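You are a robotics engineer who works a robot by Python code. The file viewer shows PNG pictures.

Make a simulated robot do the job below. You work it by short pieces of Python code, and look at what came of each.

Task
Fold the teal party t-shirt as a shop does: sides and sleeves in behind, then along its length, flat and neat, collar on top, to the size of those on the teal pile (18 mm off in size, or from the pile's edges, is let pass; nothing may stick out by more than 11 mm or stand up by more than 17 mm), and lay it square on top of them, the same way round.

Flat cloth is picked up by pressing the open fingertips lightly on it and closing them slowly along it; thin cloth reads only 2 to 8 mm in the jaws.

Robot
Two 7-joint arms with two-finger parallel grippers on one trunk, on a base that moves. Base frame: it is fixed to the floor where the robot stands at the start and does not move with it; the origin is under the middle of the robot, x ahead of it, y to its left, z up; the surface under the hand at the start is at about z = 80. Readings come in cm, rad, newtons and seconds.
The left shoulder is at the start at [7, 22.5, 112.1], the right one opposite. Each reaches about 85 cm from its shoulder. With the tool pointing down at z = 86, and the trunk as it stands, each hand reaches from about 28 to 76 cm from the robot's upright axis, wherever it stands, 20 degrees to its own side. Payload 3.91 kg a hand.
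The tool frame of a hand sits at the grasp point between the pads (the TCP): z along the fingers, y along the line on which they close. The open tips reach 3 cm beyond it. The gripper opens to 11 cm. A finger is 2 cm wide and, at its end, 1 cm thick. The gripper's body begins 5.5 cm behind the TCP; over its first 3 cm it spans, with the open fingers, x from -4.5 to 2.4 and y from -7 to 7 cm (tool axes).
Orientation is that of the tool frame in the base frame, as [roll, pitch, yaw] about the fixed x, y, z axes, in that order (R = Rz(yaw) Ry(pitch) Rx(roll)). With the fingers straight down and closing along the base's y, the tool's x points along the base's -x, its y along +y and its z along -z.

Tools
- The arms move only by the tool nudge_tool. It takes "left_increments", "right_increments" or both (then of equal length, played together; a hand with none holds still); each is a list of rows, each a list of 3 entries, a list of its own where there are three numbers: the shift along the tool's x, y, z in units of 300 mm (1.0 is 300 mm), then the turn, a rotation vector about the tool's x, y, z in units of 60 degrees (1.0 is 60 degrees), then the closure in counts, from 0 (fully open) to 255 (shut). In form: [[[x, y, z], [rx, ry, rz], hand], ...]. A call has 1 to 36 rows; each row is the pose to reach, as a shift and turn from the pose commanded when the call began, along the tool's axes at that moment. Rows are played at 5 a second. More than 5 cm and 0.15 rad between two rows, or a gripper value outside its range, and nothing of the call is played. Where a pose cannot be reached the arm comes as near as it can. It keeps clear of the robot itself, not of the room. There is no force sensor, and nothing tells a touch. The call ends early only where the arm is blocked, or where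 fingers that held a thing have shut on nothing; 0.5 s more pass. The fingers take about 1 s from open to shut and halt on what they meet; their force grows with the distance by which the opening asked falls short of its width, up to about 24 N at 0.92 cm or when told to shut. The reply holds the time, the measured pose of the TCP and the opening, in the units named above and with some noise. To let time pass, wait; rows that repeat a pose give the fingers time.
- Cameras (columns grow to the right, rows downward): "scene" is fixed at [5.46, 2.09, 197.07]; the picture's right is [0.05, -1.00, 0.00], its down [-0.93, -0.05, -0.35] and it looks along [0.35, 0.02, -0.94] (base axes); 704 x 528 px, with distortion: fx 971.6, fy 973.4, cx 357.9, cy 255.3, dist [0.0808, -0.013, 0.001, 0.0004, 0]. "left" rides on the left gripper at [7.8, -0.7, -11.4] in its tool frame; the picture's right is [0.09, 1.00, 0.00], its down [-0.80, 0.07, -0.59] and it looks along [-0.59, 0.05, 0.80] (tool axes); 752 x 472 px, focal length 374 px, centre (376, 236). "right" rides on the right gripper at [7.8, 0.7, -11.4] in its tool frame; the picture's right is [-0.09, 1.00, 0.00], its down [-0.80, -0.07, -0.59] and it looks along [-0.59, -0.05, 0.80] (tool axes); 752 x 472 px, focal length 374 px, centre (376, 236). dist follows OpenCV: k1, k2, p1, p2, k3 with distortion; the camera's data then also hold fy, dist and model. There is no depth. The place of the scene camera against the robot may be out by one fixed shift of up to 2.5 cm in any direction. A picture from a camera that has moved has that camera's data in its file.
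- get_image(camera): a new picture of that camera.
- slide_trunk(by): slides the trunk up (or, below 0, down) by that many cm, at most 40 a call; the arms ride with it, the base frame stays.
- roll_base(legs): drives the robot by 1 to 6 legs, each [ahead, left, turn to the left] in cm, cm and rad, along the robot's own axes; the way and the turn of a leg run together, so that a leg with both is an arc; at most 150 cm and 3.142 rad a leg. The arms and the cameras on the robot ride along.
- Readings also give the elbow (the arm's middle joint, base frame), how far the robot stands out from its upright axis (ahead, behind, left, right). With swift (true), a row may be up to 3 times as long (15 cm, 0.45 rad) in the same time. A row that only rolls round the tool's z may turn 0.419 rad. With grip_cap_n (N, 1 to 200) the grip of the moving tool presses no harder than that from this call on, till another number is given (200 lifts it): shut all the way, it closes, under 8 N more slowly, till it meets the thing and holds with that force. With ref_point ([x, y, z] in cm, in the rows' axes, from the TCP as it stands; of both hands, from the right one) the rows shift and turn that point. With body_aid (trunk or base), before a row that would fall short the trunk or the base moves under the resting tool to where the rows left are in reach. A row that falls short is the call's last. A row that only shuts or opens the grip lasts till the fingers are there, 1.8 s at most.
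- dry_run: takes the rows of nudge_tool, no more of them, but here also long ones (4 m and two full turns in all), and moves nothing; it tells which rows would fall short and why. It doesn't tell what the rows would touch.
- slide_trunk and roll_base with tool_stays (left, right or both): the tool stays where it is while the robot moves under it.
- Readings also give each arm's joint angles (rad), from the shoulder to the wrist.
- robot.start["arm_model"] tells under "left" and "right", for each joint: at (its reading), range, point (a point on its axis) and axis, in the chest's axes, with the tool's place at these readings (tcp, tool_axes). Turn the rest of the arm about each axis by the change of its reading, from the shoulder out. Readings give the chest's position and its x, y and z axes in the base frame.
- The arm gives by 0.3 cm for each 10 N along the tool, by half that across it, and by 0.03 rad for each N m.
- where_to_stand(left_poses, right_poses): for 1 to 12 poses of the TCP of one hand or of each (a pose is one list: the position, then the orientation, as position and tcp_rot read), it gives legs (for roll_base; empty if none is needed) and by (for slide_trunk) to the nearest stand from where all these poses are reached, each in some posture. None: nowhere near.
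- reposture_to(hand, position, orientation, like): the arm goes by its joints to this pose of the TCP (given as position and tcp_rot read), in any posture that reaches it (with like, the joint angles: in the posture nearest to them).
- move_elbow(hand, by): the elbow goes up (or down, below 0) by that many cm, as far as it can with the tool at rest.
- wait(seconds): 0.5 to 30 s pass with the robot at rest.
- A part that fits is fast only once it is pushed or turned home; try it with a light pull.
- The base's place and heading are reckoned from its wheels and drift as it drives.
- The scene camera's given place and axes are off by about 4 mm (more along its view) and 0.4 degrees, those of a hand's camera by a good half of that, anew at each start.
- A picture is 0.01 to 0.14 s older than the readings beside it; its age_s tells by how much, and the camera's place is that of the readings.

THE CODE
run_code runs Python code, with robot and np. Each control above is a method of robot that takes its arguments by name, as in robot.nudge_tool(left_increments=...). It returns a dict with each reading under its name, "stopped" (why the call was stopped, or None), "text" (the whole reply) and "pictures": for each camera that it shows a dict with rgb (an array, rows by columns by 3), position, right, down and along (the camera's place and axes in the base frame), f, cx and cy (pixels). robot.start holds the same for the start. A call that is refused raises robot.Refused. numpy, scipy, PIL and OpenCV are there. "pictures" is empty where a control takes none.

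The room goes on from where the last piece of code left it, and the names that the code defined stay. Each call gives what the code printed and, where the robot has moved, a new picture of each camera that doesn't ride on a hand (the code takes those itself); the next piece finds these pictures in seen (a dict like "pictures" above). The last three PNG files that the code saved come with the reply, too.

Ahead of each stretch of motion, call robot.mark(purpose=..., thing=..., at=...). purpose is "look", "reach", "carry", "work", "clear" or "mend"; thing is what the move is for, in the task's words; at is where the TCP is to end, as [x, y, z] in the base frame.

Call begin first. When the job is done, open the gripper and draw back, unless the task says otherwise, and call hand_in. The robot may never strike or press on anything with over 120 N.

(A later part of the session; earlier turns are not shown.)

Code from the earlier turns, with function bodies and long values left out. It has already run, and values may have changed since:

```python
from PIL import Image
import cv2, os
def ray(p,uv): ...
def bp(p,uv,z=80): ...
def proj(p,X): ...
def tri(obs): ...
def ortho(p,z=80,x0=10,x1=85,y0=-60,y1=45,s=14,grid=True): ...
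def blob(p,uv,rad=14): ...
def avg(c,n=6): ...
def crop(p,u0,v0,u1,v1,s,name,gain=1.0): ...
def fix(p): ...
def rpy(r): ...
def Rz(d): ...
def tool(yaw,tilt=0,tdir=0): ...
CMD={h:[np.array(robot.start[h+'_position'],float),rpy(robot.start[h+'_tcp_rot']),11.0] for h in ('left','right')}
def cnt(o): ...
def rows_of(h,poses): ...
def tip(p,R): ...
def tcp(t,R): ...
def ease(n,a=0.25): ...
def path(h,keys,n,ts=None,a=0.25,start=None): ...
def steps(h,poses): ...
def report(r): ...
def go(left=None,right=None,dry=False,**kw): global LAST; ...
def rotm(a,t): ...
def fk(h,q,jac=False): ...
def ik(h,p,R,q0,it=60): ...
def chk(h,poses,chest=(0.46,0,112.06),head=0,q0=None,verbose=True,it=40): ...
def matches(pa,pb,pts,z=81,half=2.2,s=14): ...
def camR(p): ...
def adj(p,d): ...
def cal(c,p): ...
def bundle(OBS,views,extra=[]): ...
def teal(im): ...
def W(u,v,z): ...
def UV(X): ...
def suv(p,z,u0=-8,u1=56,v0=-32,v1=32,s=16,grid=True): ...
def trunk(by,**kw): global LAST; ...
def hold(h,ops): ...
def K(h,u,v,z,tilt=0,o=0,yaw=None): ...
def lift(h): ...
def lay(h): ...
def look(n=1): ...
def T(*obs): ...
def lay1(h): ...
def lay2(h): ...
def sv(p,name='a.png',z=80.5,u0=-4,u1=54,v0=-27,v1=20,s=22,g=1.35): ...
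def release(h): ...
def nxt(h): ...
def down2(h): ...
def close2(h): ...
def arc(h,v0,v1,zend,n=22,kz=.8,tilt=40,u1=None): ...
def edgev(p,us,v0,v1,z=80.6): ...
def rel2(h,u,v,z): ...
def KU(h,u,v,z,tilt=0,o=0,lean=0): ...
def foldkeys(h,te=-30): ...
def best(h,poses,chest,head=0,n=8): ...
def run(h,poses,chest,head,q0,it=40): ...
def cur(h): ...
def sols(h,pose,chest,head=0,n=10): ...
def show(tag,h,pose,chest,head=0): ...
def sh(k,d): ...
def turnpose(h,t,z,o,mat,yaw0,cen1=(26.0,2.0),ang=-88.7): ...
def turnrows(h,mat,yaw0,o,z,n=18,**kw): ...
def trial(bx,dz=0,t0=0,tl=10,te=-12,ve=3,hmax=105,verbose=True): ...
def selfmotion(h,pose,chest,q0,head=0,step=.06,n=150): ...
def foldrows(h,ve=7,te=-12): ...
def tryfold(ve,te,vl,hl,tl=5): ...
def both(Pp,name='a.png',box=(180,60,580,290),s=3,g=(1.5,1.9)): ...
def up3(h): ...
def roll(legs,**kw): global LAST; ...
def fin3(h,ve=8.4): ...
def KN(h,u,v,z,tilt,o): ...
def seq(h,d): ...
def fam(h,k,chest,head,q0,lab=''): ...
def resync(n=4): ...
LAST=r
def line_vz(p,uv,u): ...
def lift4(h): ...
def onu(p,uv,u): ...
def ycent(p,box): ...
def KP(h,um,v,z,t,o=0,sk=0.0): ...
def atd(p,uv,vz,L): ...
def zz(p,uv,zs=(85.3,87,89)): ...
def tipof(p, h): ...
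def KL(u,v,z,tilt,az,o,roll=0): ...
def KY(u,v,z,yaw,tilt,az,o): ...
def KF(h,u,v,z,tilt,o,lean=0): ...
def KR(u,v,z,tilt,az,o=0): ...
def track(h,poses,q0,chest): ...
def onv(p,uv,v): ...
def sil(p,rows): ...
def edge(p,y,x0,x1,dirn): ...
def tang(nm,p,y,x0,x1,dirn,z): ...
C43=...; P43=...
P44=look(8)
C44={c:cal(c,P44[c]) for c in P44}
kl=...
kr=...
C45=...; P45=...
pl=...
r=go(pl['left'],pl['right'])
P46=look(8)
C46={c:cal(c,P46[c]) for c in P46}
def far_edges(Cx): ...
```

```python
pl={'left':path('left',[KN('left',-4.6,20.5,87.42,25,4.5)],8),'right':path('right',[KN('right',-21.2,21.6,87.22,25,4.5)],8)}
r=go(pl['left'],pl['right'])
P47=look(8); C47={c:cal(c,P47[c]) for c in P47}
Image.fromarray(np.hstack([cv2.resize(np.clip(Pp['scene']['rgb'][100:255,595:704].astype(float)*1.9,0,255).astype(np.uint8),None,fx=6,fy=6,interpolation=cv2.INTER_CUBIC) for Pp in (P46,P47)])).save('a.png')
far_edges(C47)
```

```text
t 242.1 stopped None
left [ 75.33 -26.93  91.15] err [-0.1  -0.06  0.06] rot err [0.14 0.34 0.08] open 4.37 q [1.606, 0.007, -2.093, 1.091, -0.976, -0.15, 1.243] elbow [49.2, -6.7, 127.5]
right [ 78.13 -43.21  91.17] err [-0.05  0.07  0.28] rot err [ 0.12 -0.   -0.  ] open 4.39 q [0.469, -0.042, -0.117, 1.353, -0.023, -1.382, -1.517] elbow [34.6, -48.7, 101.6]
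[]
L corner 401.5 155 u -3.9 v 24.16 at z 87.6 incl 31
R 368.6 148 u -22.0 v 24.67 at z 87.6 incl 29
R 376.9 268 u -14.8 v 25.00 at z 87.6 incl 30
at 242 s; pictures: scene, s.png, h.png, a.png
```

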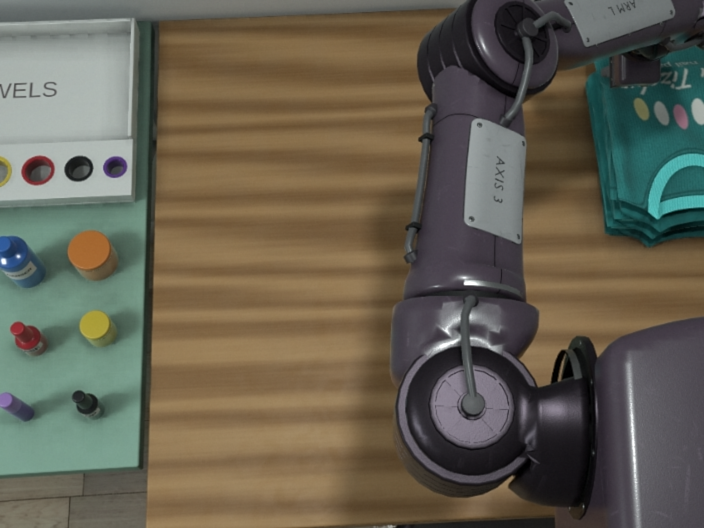

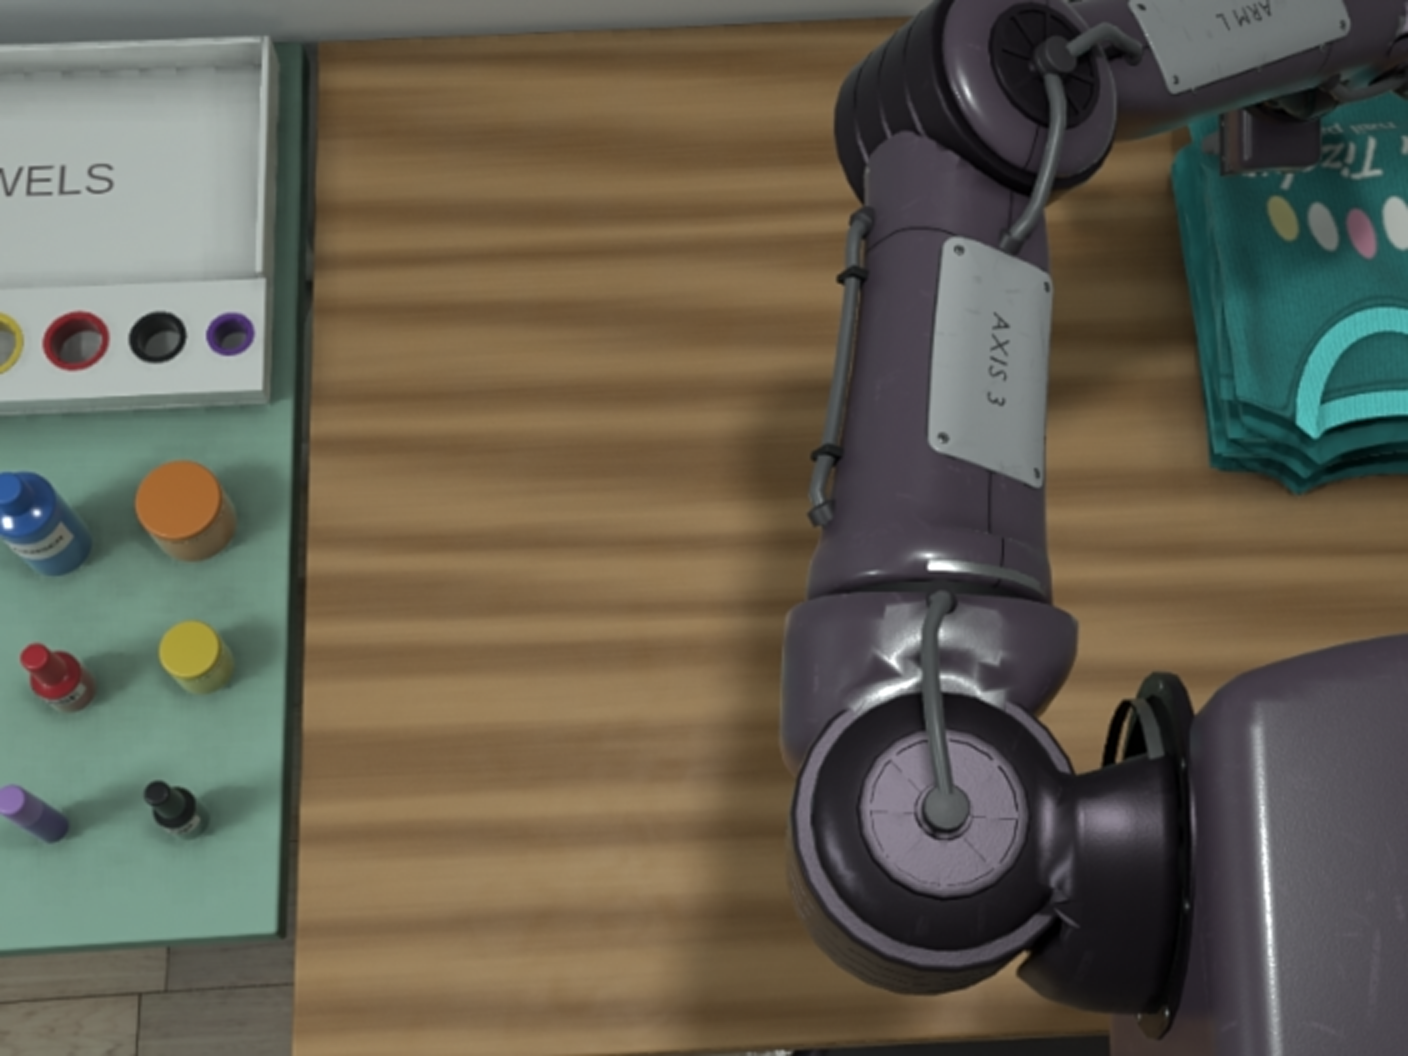

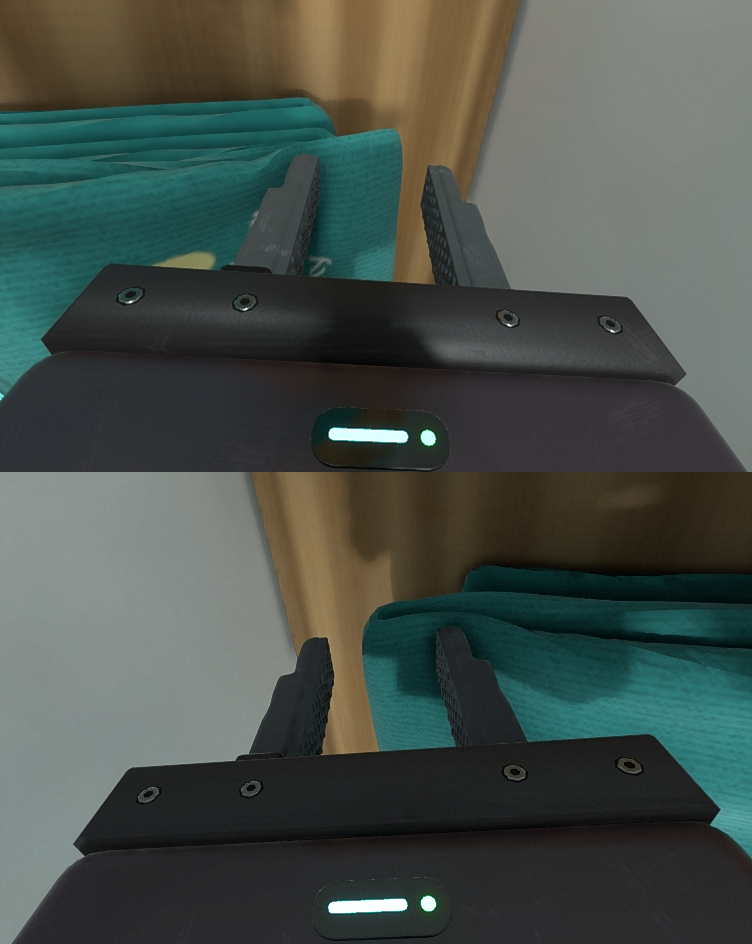

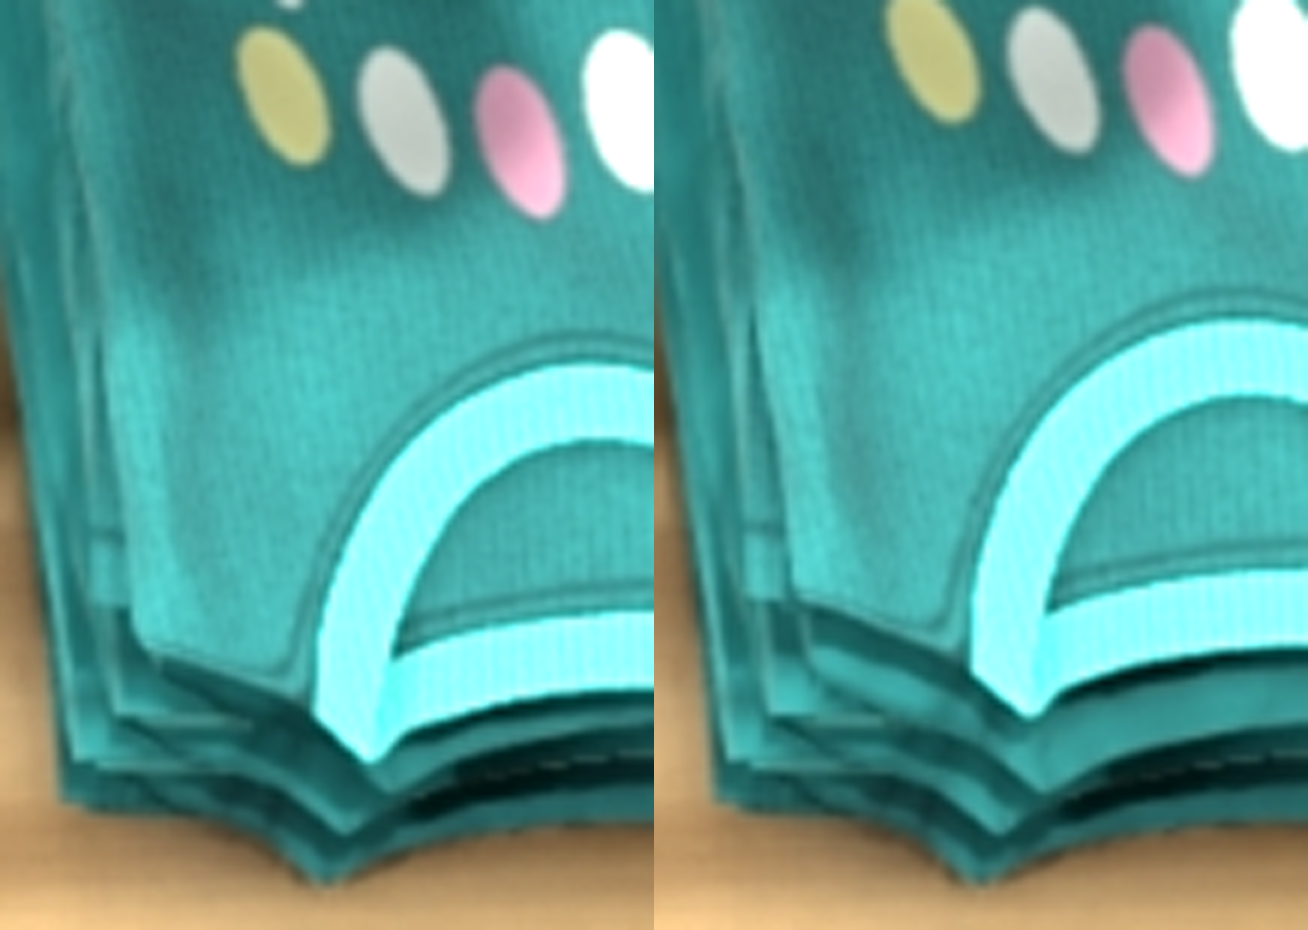

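```python
import inspect
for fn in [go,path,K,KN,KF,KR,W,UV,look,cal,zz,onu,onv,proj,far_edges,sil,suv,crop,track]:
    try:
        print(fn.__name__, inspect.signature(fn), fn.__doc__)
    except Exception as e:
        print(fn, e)
P48=look(6); C48={c:cal(c,P48[c]) for c in P48}
print(P48.keys())
from PIL import Image
for c in P48:
    Image.fromarray(np.clip(P48[c]['rgb'],0,255).astype(np.uint8)).save(f'/tmp/p48_{c}.png')
print(CMD)
```

```text
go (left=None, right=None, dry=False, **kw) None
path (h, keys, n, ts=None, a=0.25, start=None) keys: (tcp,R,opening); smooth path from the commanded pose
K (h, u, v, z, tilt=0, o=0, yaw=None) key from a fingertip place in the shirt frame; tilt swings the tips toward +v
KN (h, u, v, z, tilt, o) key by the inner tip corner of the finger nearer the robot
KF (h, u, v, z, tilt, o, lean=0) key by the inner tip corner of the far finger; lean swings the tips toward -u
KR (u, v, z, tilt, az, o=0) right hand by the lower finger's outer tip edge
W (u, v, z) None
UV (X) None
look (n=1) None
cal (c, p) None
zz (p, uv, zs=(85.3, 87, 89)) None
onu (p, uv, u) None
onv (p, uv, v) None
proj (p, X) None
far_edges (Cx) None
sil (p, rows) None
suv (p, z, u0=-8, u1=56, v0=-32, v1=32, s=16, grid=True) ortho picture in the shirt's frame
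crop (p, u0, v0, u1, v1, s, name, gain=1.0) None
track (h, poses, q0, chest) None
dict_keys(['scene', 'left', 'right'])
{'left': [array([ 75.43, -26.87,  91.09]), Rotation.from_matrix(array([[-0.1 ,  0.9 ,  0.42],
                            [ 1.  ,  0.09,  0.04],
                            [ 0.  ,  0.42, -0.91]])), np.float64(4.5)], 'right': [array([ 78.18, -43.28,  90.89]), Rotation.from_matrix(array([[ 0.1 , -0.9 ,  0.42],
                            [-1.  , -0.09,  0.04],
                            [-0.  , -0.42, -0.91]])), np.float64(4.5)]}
at 242 s; pictures: p48_scene.png, p48_left.png, p48_right.png
```

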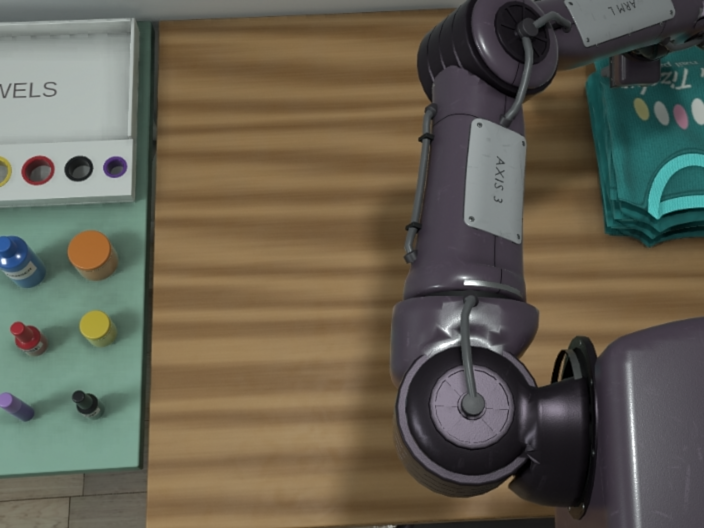

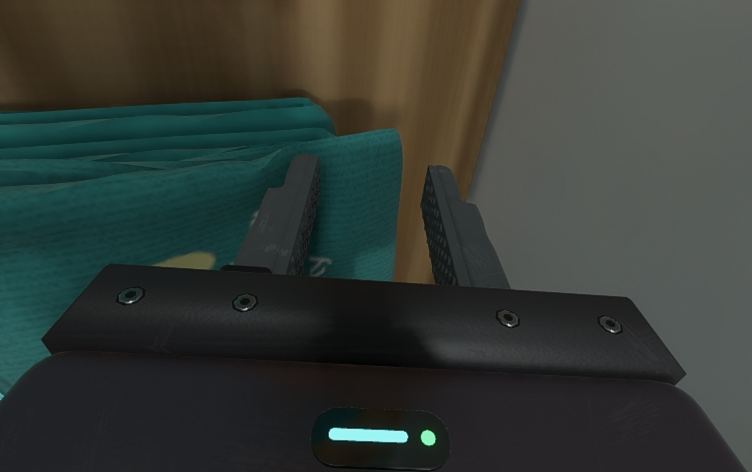

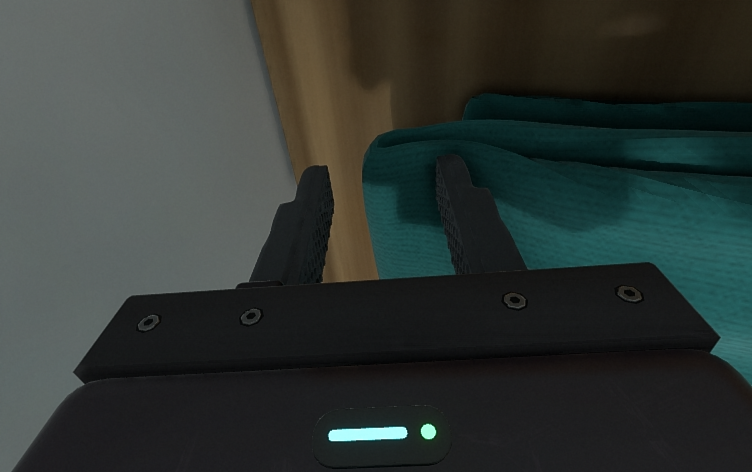

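```python
kl=[KN('left',-4.6,20.0,90.0,25,4.5),KN('left',-4.7,13,91.0,27,4.5),KN('left',-4.8,7.3,90.6,28,4.5),KN('left',-4.8,6.8,89.4,28,4.5)]
kr=[KN('right',-21.2,21.1,90.0,26,4.5),KN('right',-21.3,14,91.0,32,4.5),KN('right',-21.4,7.8,90.6,36,4.5),KN('right',-21.4,7.3,89.5,36,4.5)]
pl=path('left',kl,12); pr=path('right',kr,12)
print(type(pl),len(pl),pl[0])
for a,b in zip(pl,pr):
    print(np.round(UV(a[0]),2),np.round(UV(b[0]),2))
r=go(pl,pr,dry=True)
print(r if not isinstance(r,dict) else r.get('text'))
```

```text
<class 'list'> 12 (array([ 75.41, -26.87,  91.64]), Rotation.from_matrix(array([[-0.1 ,  0.9 ,  0.42],
                            [ 1.  ,  0.09,  0.04],
                            [ 0.  ,  0.42, -0.91]])), np.float64(4.5))
[[-4.6  21.25]] [[-21.2   22.35]]
[[-4.6  21.08]] [[-21.2   22.16]]
[[-4.6  20.59]] [[-21.2   21.63]]
[[-4.62 19.29]] [[-21.22  20.23]]
[[-4.64 17.32]] [[-21.25  18.12]]
[[-4.68 15.15]] [[-21.28  15.81]]
[[-4.71 13.22]] [[-21.31  13.75]]
[[-4.74 11.19]] [[-21.35  11.59]]
[[-4.78  9.25]] [[-21.38   9.51]]
[[-4.8   7.97]] [[-21.4    8.07]]
[[-4.8   7.51]] [[-21.4    7.52]]
[[-4.8   7.38]] [[-21.4    7.36]]
left max step [2.17 0.01]
right max step [2.32 0.03]
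every row is in reach
every row is in reach
at 242 s; pictures: scene
```

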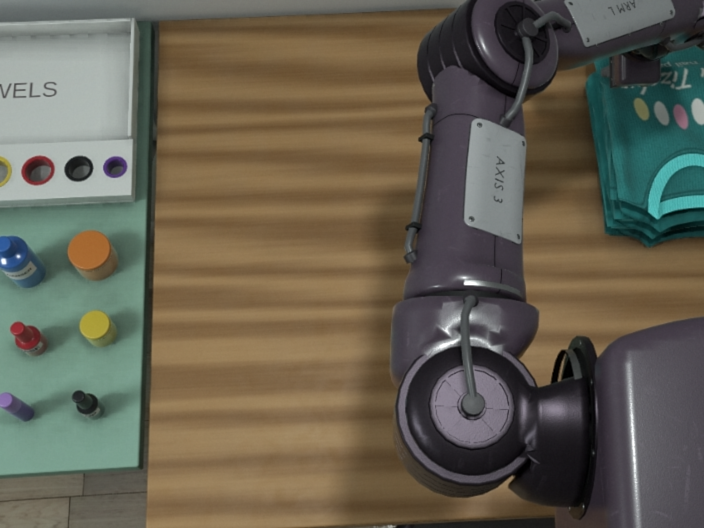

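```python
robot.mark(purpose="reach",thing="teal party t-shirt (shoulders, to square it on the pile)",at=[float(x) for x in kl[-1][0]])
r=go(pl,pr)
P49=look(6); C49={c:cal(c,P49[c]) for c in P49}
for c in P49:
    Image.fromarray(np.clip(P49[c]['rgb'],0,255).astype(np.uint8)).save(f'/tmp/p49_{c}.png')
print(r['text'] if isinstance(r,dict) else r)
```

```text
t 245.0 stopped None
left [ 61.6  -28.5   93.19] err [-0.03 -0.04  0.08] rot err [0.26 0.32 0.08] open 4.37 q [1.702, 0.082, -2.044, 1.679, -1.161, -0.401, 1.693] elbow [49.1, -4.4, 130.4]
right [ 63.22 -44.98  93.37] err [-0.04 -0.    0.12] rot err [ 0.29 -0.04 -0.12] open 4.39 q [-0.113, 0.037, -0.141, 2.068, 0.037, -1.318, -1.555] elbow [17.9, -51.0, 97.4]
[]
t: 245.0
left_position: [61.6, -28.5, 93.19]
left_tcp_rot: [2.658, -0.005, 1.672]
left_opening: 4.37
left_joint angles: [1.702, 0.082, -2.044, 1.679, -1.161, -0.401, 1.693]
left_elbow: [49.1, -4.4, 130.4]
right_position: [63.22, -44.98, 93.37]
right_tcp_rot: [-2.512, 0.005, -1.473]
right_opening: 4.39
right_joint angles: [-0.113, 0.037, -0.141, 2.068, 0.037, -1.318, -1.555]
right_elbow: [17.9, -51.0, 97.4]
left joints allow a turn about the tool's z of: [2.793, -1.396]
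right joints allow a turn about the tool's z of: [1.222, -3.491]
trunk travel left (down, up): [-76.9, 17.1]
robot x, y, heading: [11.96, -27.72, 0.003]
stands out: [55.0, 26.0, 30.0, 29.0]
chest position: [12.68, -27.82, 127.38]
chest axes: [[1.0, 0.0022, -0.0036], [-0.0022, 1.0, 0.0007], [0.0036, -0.0007, 1.0]]
at 245 s; pictures: scene, p49_scene.png, p49_left.png, p49_right.png
```

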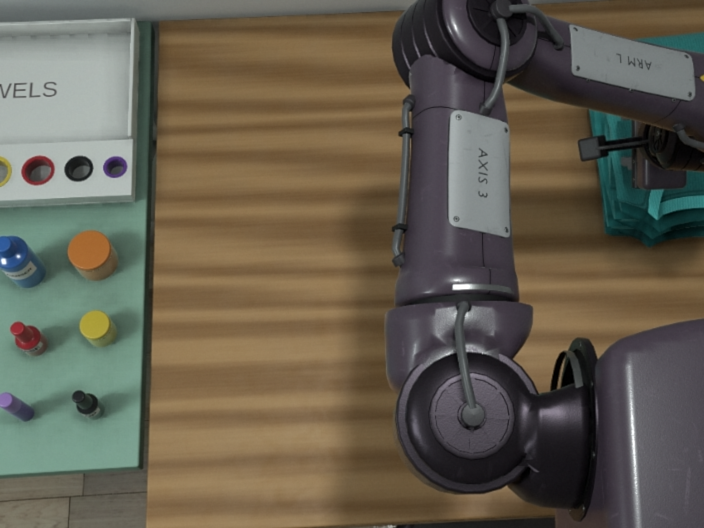

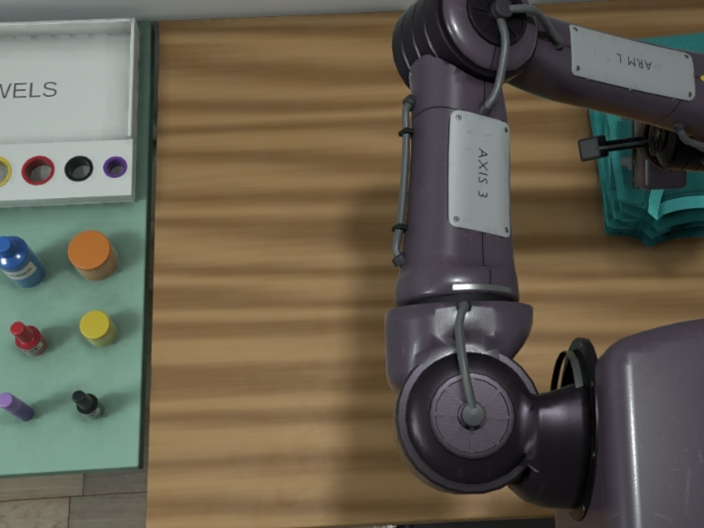

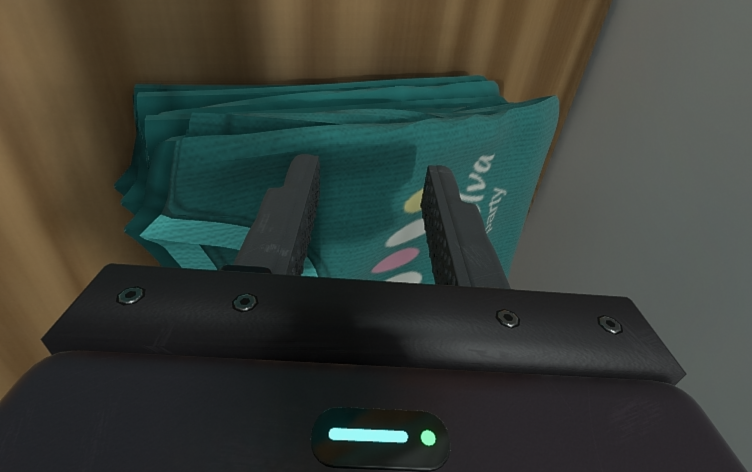

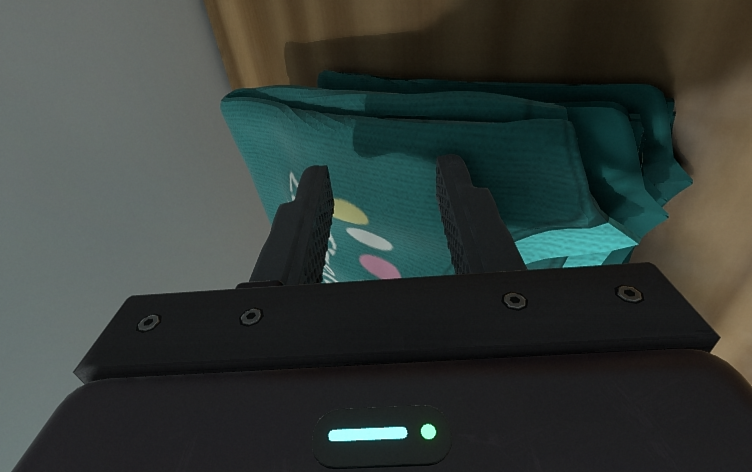

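```python
crop(P49['left'],90,60,400,290,4,'/tmp/a.png',1.6)
crop(P49['right'],430,60,720,290,4,'/tmp/b.png',1.8)
crop(P49['right'],200,50,480,230,4,'/tmp/c.png',1.6)
```

```text
at 245 s; pictures: a.png, b.png, c.png
```

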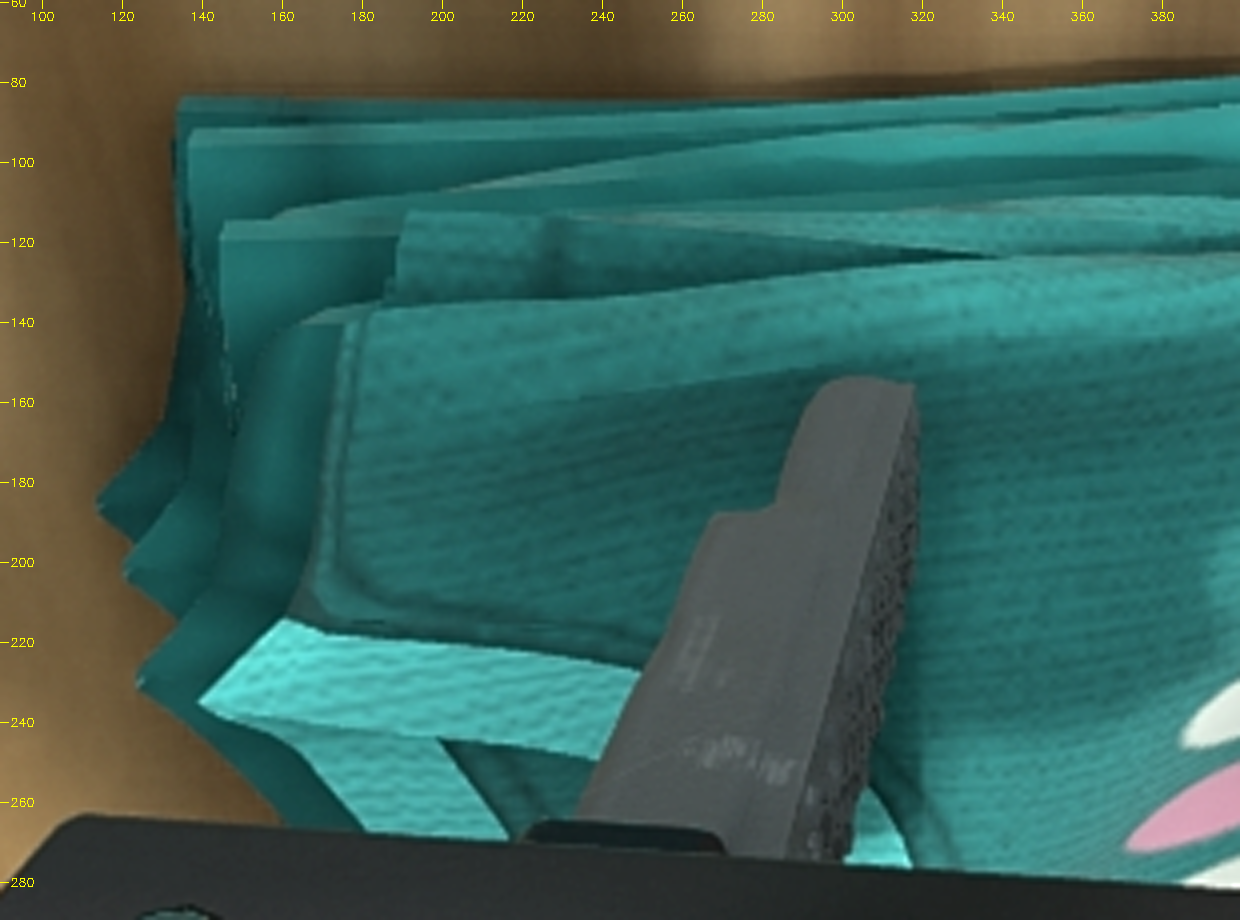

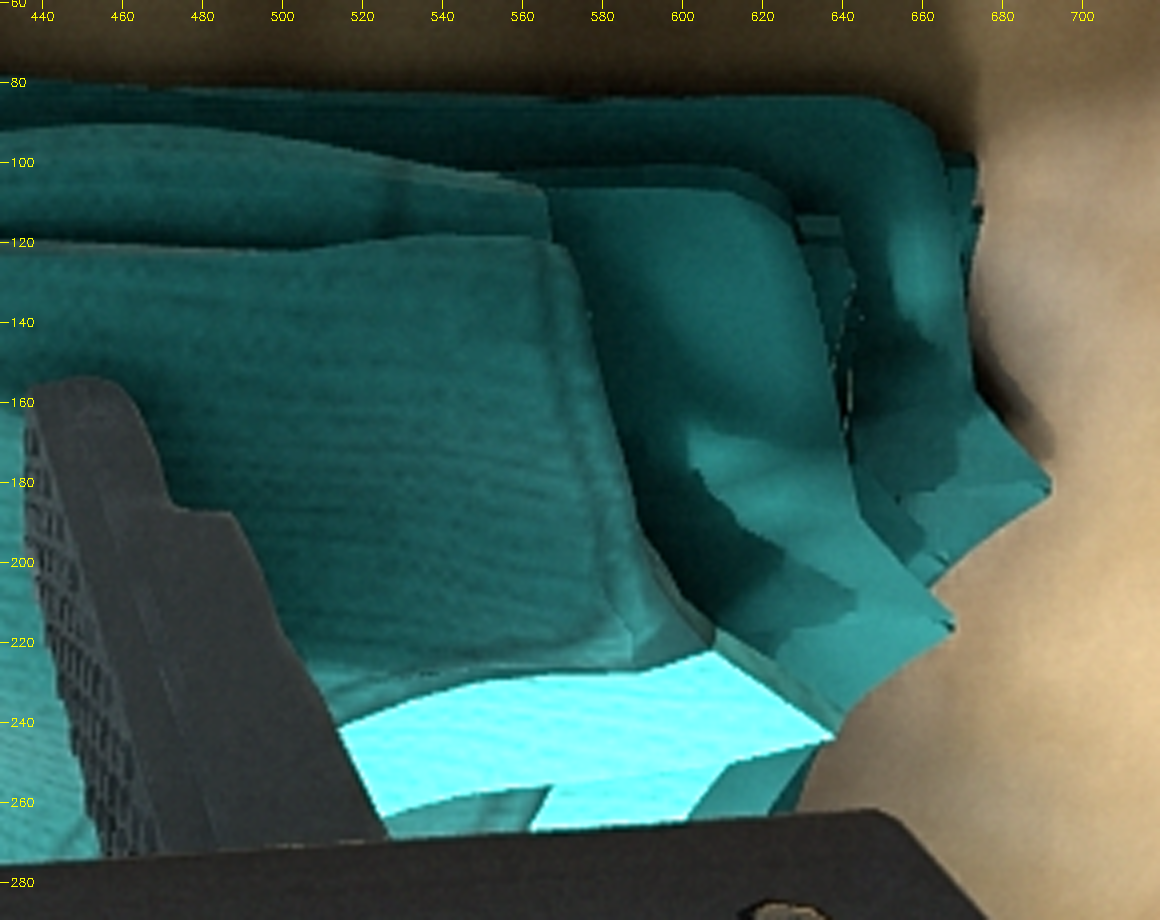

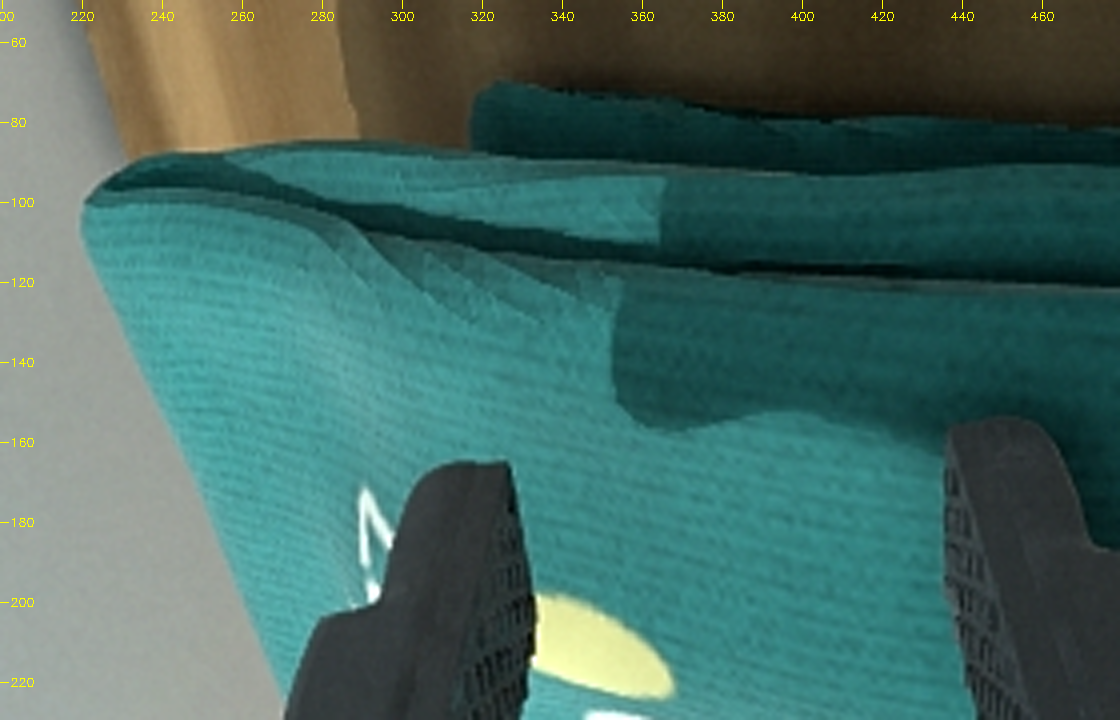

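```python
L=C49['left'];R_=C49['right']
print('LEFT')
for nm,uv,zs in [('my collar tip',(139,235),(87,87.5,88,88.5)),('pile top tip',(124,231),(85,85.5,86)),('pile mid tip',(120,203),(83,83.5,84)),('pile bot tip',(114,186),(81,81.5,82)),
                 ('my shoulder corner',(166,139),(87,87.5,88)),('hem corner',(191,112),(86.2,86.6,87)),('pile top corner',(146,115),(85,85.5,86)),('my far corner',(557,97),(87.5,88,88.5))]:
    print(nm); 
    print(zz(L,uv,zs))
print('RIGHT')
for nm,uv,zs in [('my collar tip',(638,243),(87,87.5,88,88.5)),('pile top tip',(668,216),(85,85.5,86)),('pile bot tip',(692,182),(81,81.5,82,83)),
                 ('my shoulder corner',(571,121),(87,87.5,88,88.5)),('hem corner',(565,107),(86.2,86.6,87)),('pile top corner',(627,115),(85,85.5,86)),('my far corner',(220,102),(87.5,88,88.5,89))]:
    print(nm); 
    print(zz(R_,uv,zs))
```

```text
LEFT
my collar tip
[array([-7.5, -0.6, 87. ]), array([-7.2, -0.6, 87.5]), array([-6.9, -0.5, 88. ]), array([-6.6, -0.4, 88.5])]
pile top tip
[array([-8.5, -1.4, 85. ]), array([-8.2, -1.4, 85.5]), array([-7.8, -1.3, 86. ])]
pile mid tip
[array([-8.1, -1.5, 83. ]), array([-7.8, -1.4, 83.5]), array([-7.5, -1.3, 84. ])]
pile bot tip
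[array([-8.1, -1.8, 81. ]), array([-7.8, -1.7, 81.5]), array([-7.6, -1.6, 82. ])]
my shoulder corner
[array([-3.4,  1.3, 87. ]), array([-3.2,  1.3, 87.5]), array([-3. ,  1.3, 88. ])]
hem corner
[array([-2.7,  2.4, 86.2]), array([-2.6,  2.4, 86.6]), array([-2.4,  2.4, 87. ])]
pile top corner
[array([-3.1,  0.8, 85. ]), array([-2.9,  0.8, 85.5]), array([-2.8,  0.8, 86. ])]
my far corner
[array([-2.9, 23. , 87.5]), array([-2.7, 22.3, 88. ]), array([-2.5, 21.6, 88.5])]
RIGHT
my collar tip
[array([-18.7,  -0.4,  87. ]), array([-19. ,  -0.4,  87.5]), array([-19.4,  -0.4,  88. ]), array([-19.7,  -0.4,  88.5])]
pile top tip
[array([-19.1,  -1.2,  85. ]), array([-19.3,  -1.1,  85.5]), array([-19.6,  -1.1,  86. ])]
pile bot tip
[array([-18.8,  -1.8,  81. ]), array([-19.1,  -1.8,  81.5]), array([-19.3,  -1.7,  82. ]), array([-19.8,  -1.6,  83. ])]
my shoulder corner
[array([-23.3,   3. ,  87. ]), array([-23.5,   2.9,  87.5]), array([-23.7,   2.8,  88. ]), array([-23.8,   2.7,  88.5])]
hem corner
[array([-23.5,   3.5,  86.2]), array([-23.6,   3.4,  86.6]), array([-23.8,   3.3,  87. ])]
pile top corner
[array([-23. ,   1.4,  85. ]), array([-23.2,   1.4,  85.5]), array([-23.4,   1.3,  86. ])]
my far corner
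[array([-21.8,  25.8,  87.5]), array([-22.,  25.,  88.]), array([-22.3,  24.1,  88.5]), array([-22.5,  23.2,  89. ])]
at 245 s; pictures: none, as the robot has not moved
```

```python
kl=[KN('left',-4.8,6.8,87.6,28,4.5)]
kr=[KN('right',-21.4,7.3,87.62,36,4.5)]
robot.mark(purpose="work",thing="teal party t-shirt (square it on the pile)",at=[float(x) for x in KN('left',-4.8,6.0,87.5,28,4.5)[0]])
r=go(path('left',kl,4),path('right',kr,4))
P50=look(6); C50={c:cal(c,P50[c]) for c in P50}
for c in ['left','right']:
    Image.fromarray(np.clip(P50[c]['rgb'],0,255).astype(np.uint8)).save(f'/tmp/p50_{c}.png')
```

```text
t 246.4 stopped None
left [ 61.62 -28.47  91.33] err [-0.01 -0.01  0.02] rot err [0.24 0.43 0.2 ] open 4.37 q [1.663, 0.072, -2.068, 1.648, -1.129, -0.428, 1.676] elbow [49.2, -4.7, 129.2]
right [ 63.24 -44.96  91.56] err [-0.02  0.02  0.19] rot err [ 0.29 -0.04 -0.12] open 4.37 q [-0.129, 0.037, -0.14, 2.032, 0.031, -1.264, -1.548] elbow [17.4, -51.1, 97.4]
[]
at 246 s; pictures: scene, h.png, p50_left.png, p50_right.png
```

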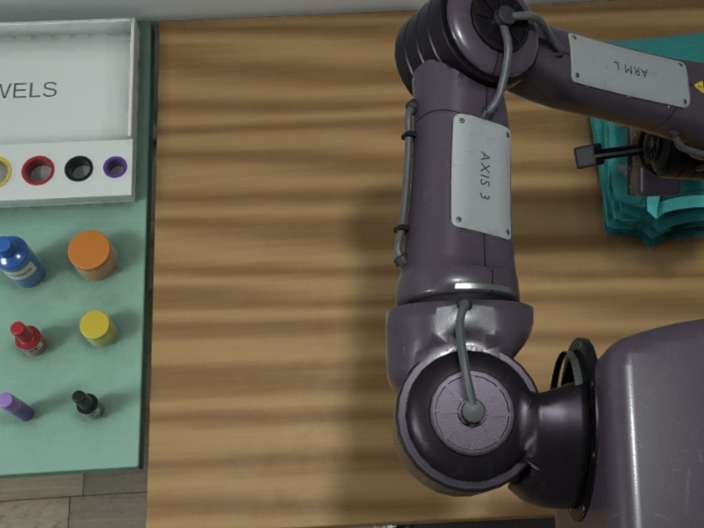

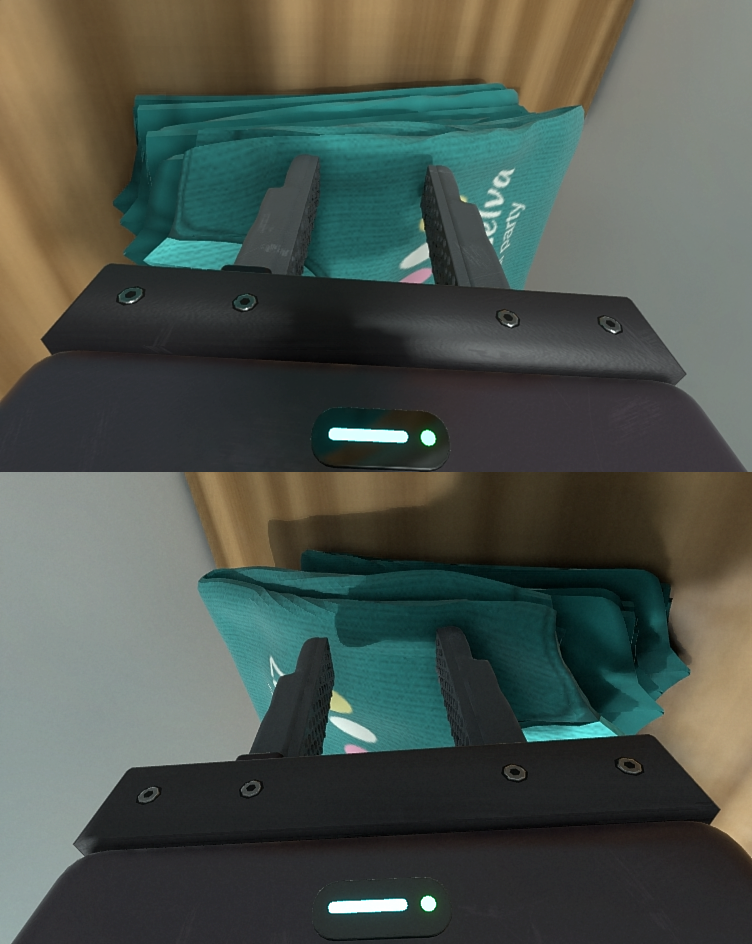

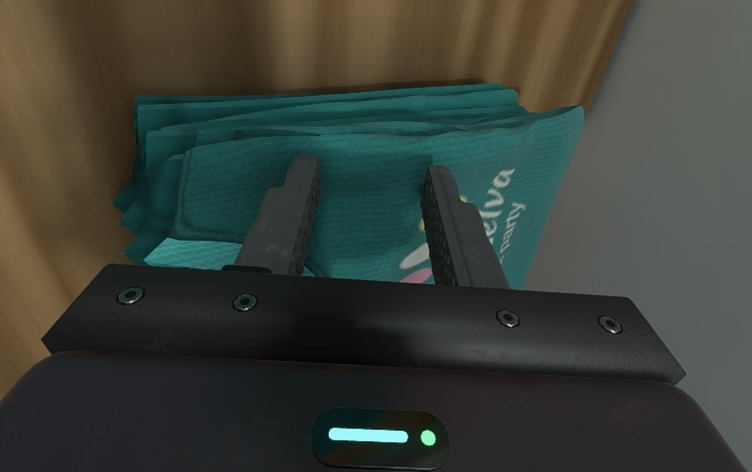

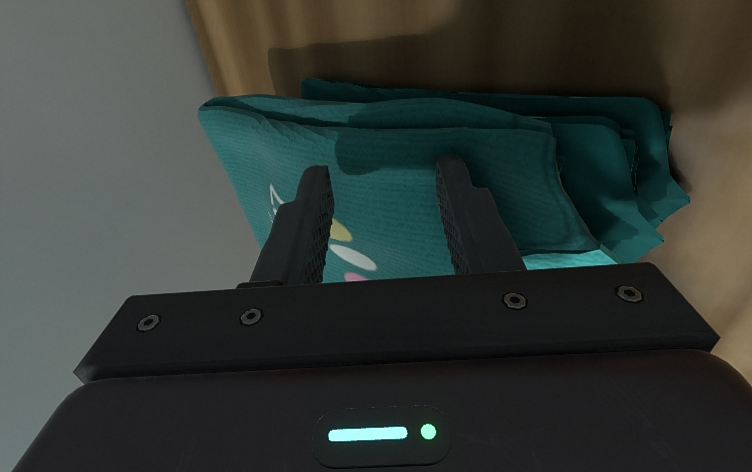

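```python
kl=[KN('left',-4.8,6.8,87.18,28,4.5)]
kr=[KN('right',-21.4,7.3,87.18,36,4.5)]
r=go(path('left',kl,2),path('right',kr,2))
P51=look(6); C51={c:cal(c,P51[c]) for c in P51}
```

```text
t 247.2 stopped None
left [ 61.59 -28.5   91.09] err [-0.04 -0.04  0.2 ] rot err [0.2  0.31 0.08] open 4.32 q [1.656, 0.072, -2.072, 1.642, -1.122, -0.433, 1.672] elbow [49.2, -4.8, 129.0]
right [ 63.19 -44.88  91.31] err [-0.07  0.1   0.38] rot err [ 0.31 -0.27 -0.12] open 4.32 q [-0.133, 0.042, -0.145, 2.025, 0.035, -1.253, -1.546] elbow [17.3, -51.2, 97.4]
[]
at 247 s; pictures: scene, s.png, h.png
```

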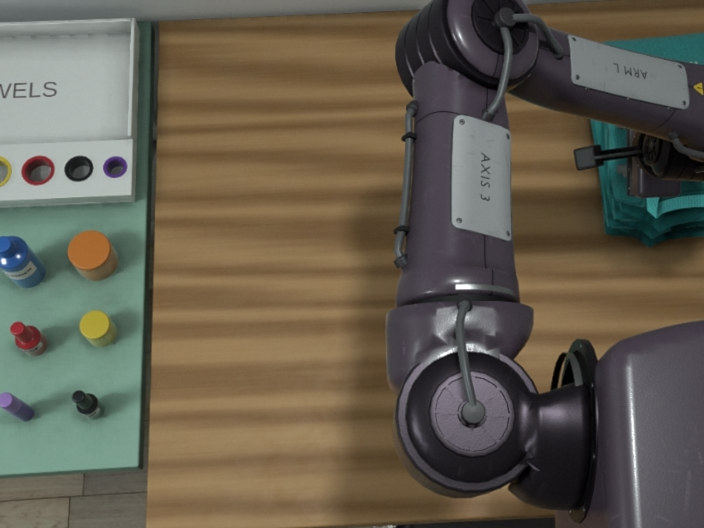

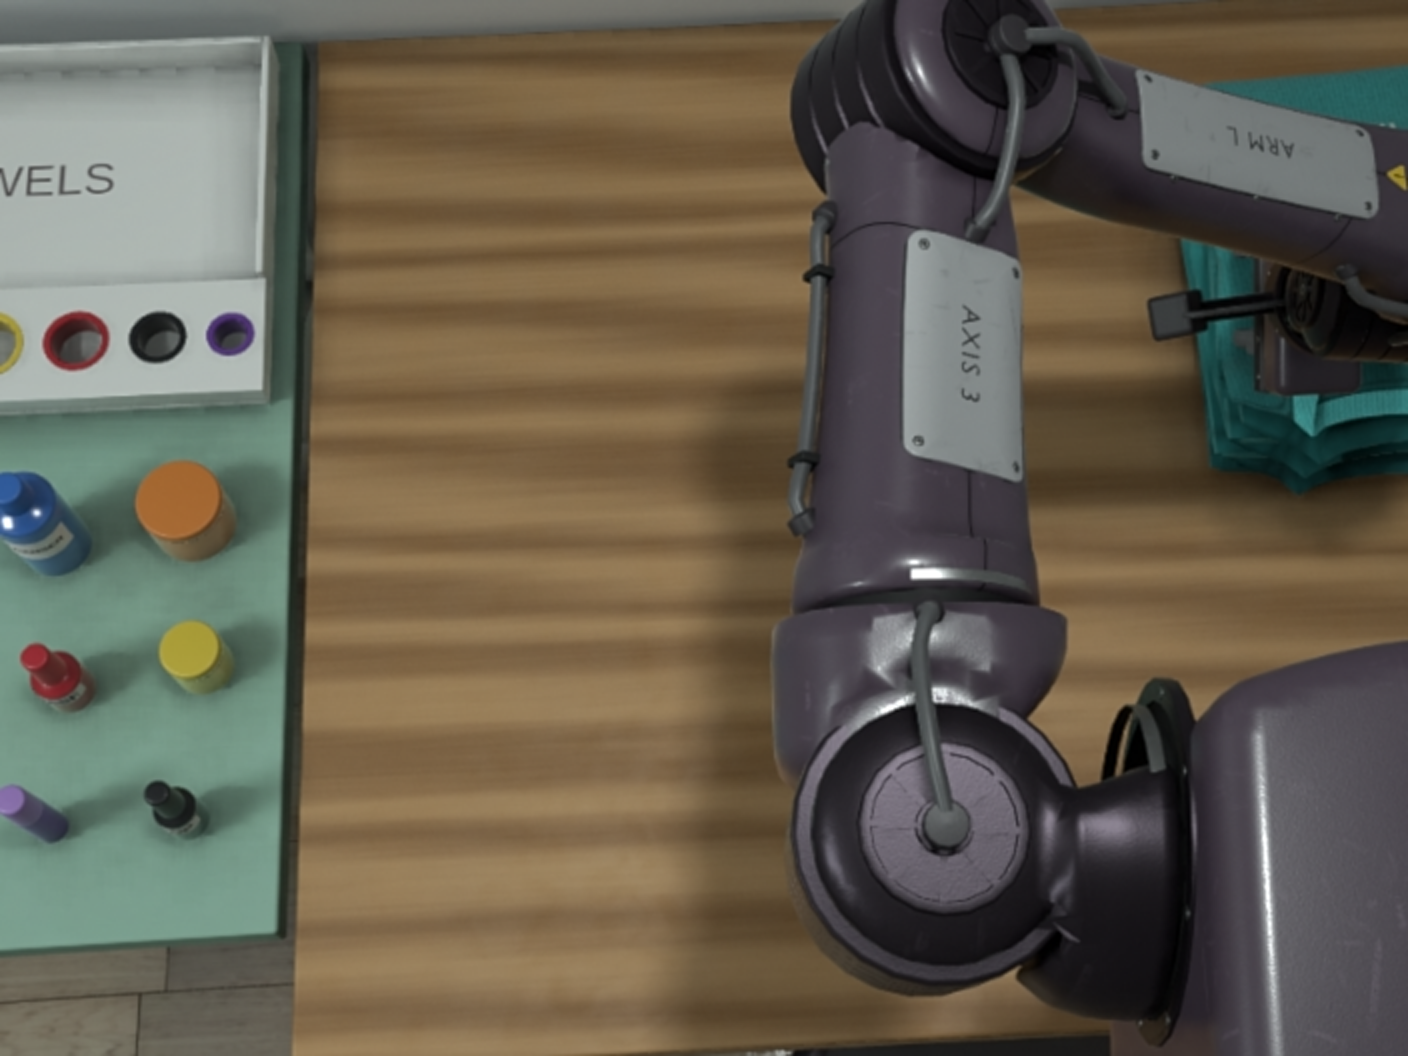

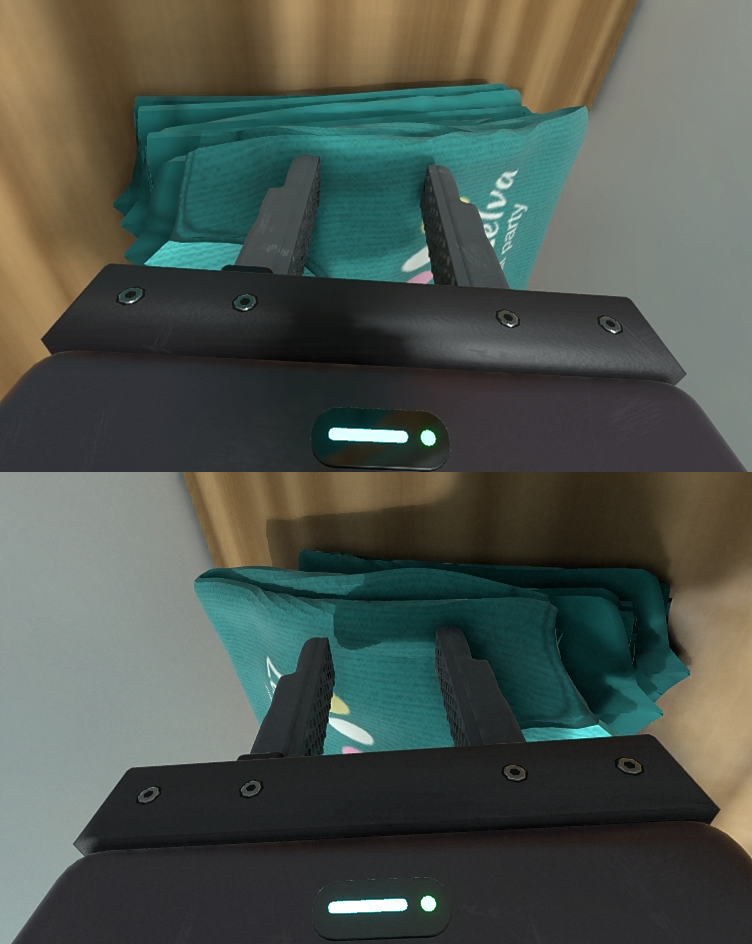

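```python
kl=[KN('left',-4.85,5.9,87.22,28,4.5)]
kr=[KN('right',-21.4,5.9,87.22,36,4.5)]
r=go(path('left',kl,7),path('right',kr,7))
P52=look(6); C52={c:cal(c,P52[c]) for c in P52}
```

```text
t 248.8 stopped None
left [ 60.89 -28.61  91.13] err [ 0.15 -0.02  0.2 ] rot err [0.22 0.14 0.19] open 4.51 q [1.655, 0.068, -2.065, 1.667, -1.14, -0.447, 1.702] elbow [49.2, -4.9, 129.0]
right [ 61.96 -45.02  91.3 ] err [0.09 0.09 0.33] rot err [ 0.33 -0.44 -0.12] open 4.3 q [-0.18, 0.049, -0.143, 2.068, 0.031, -1.244, -1.541] elbow [15.9, -51.4, 97.6]
[]
at 250 s; pictures: scene, s.png, h.png
```

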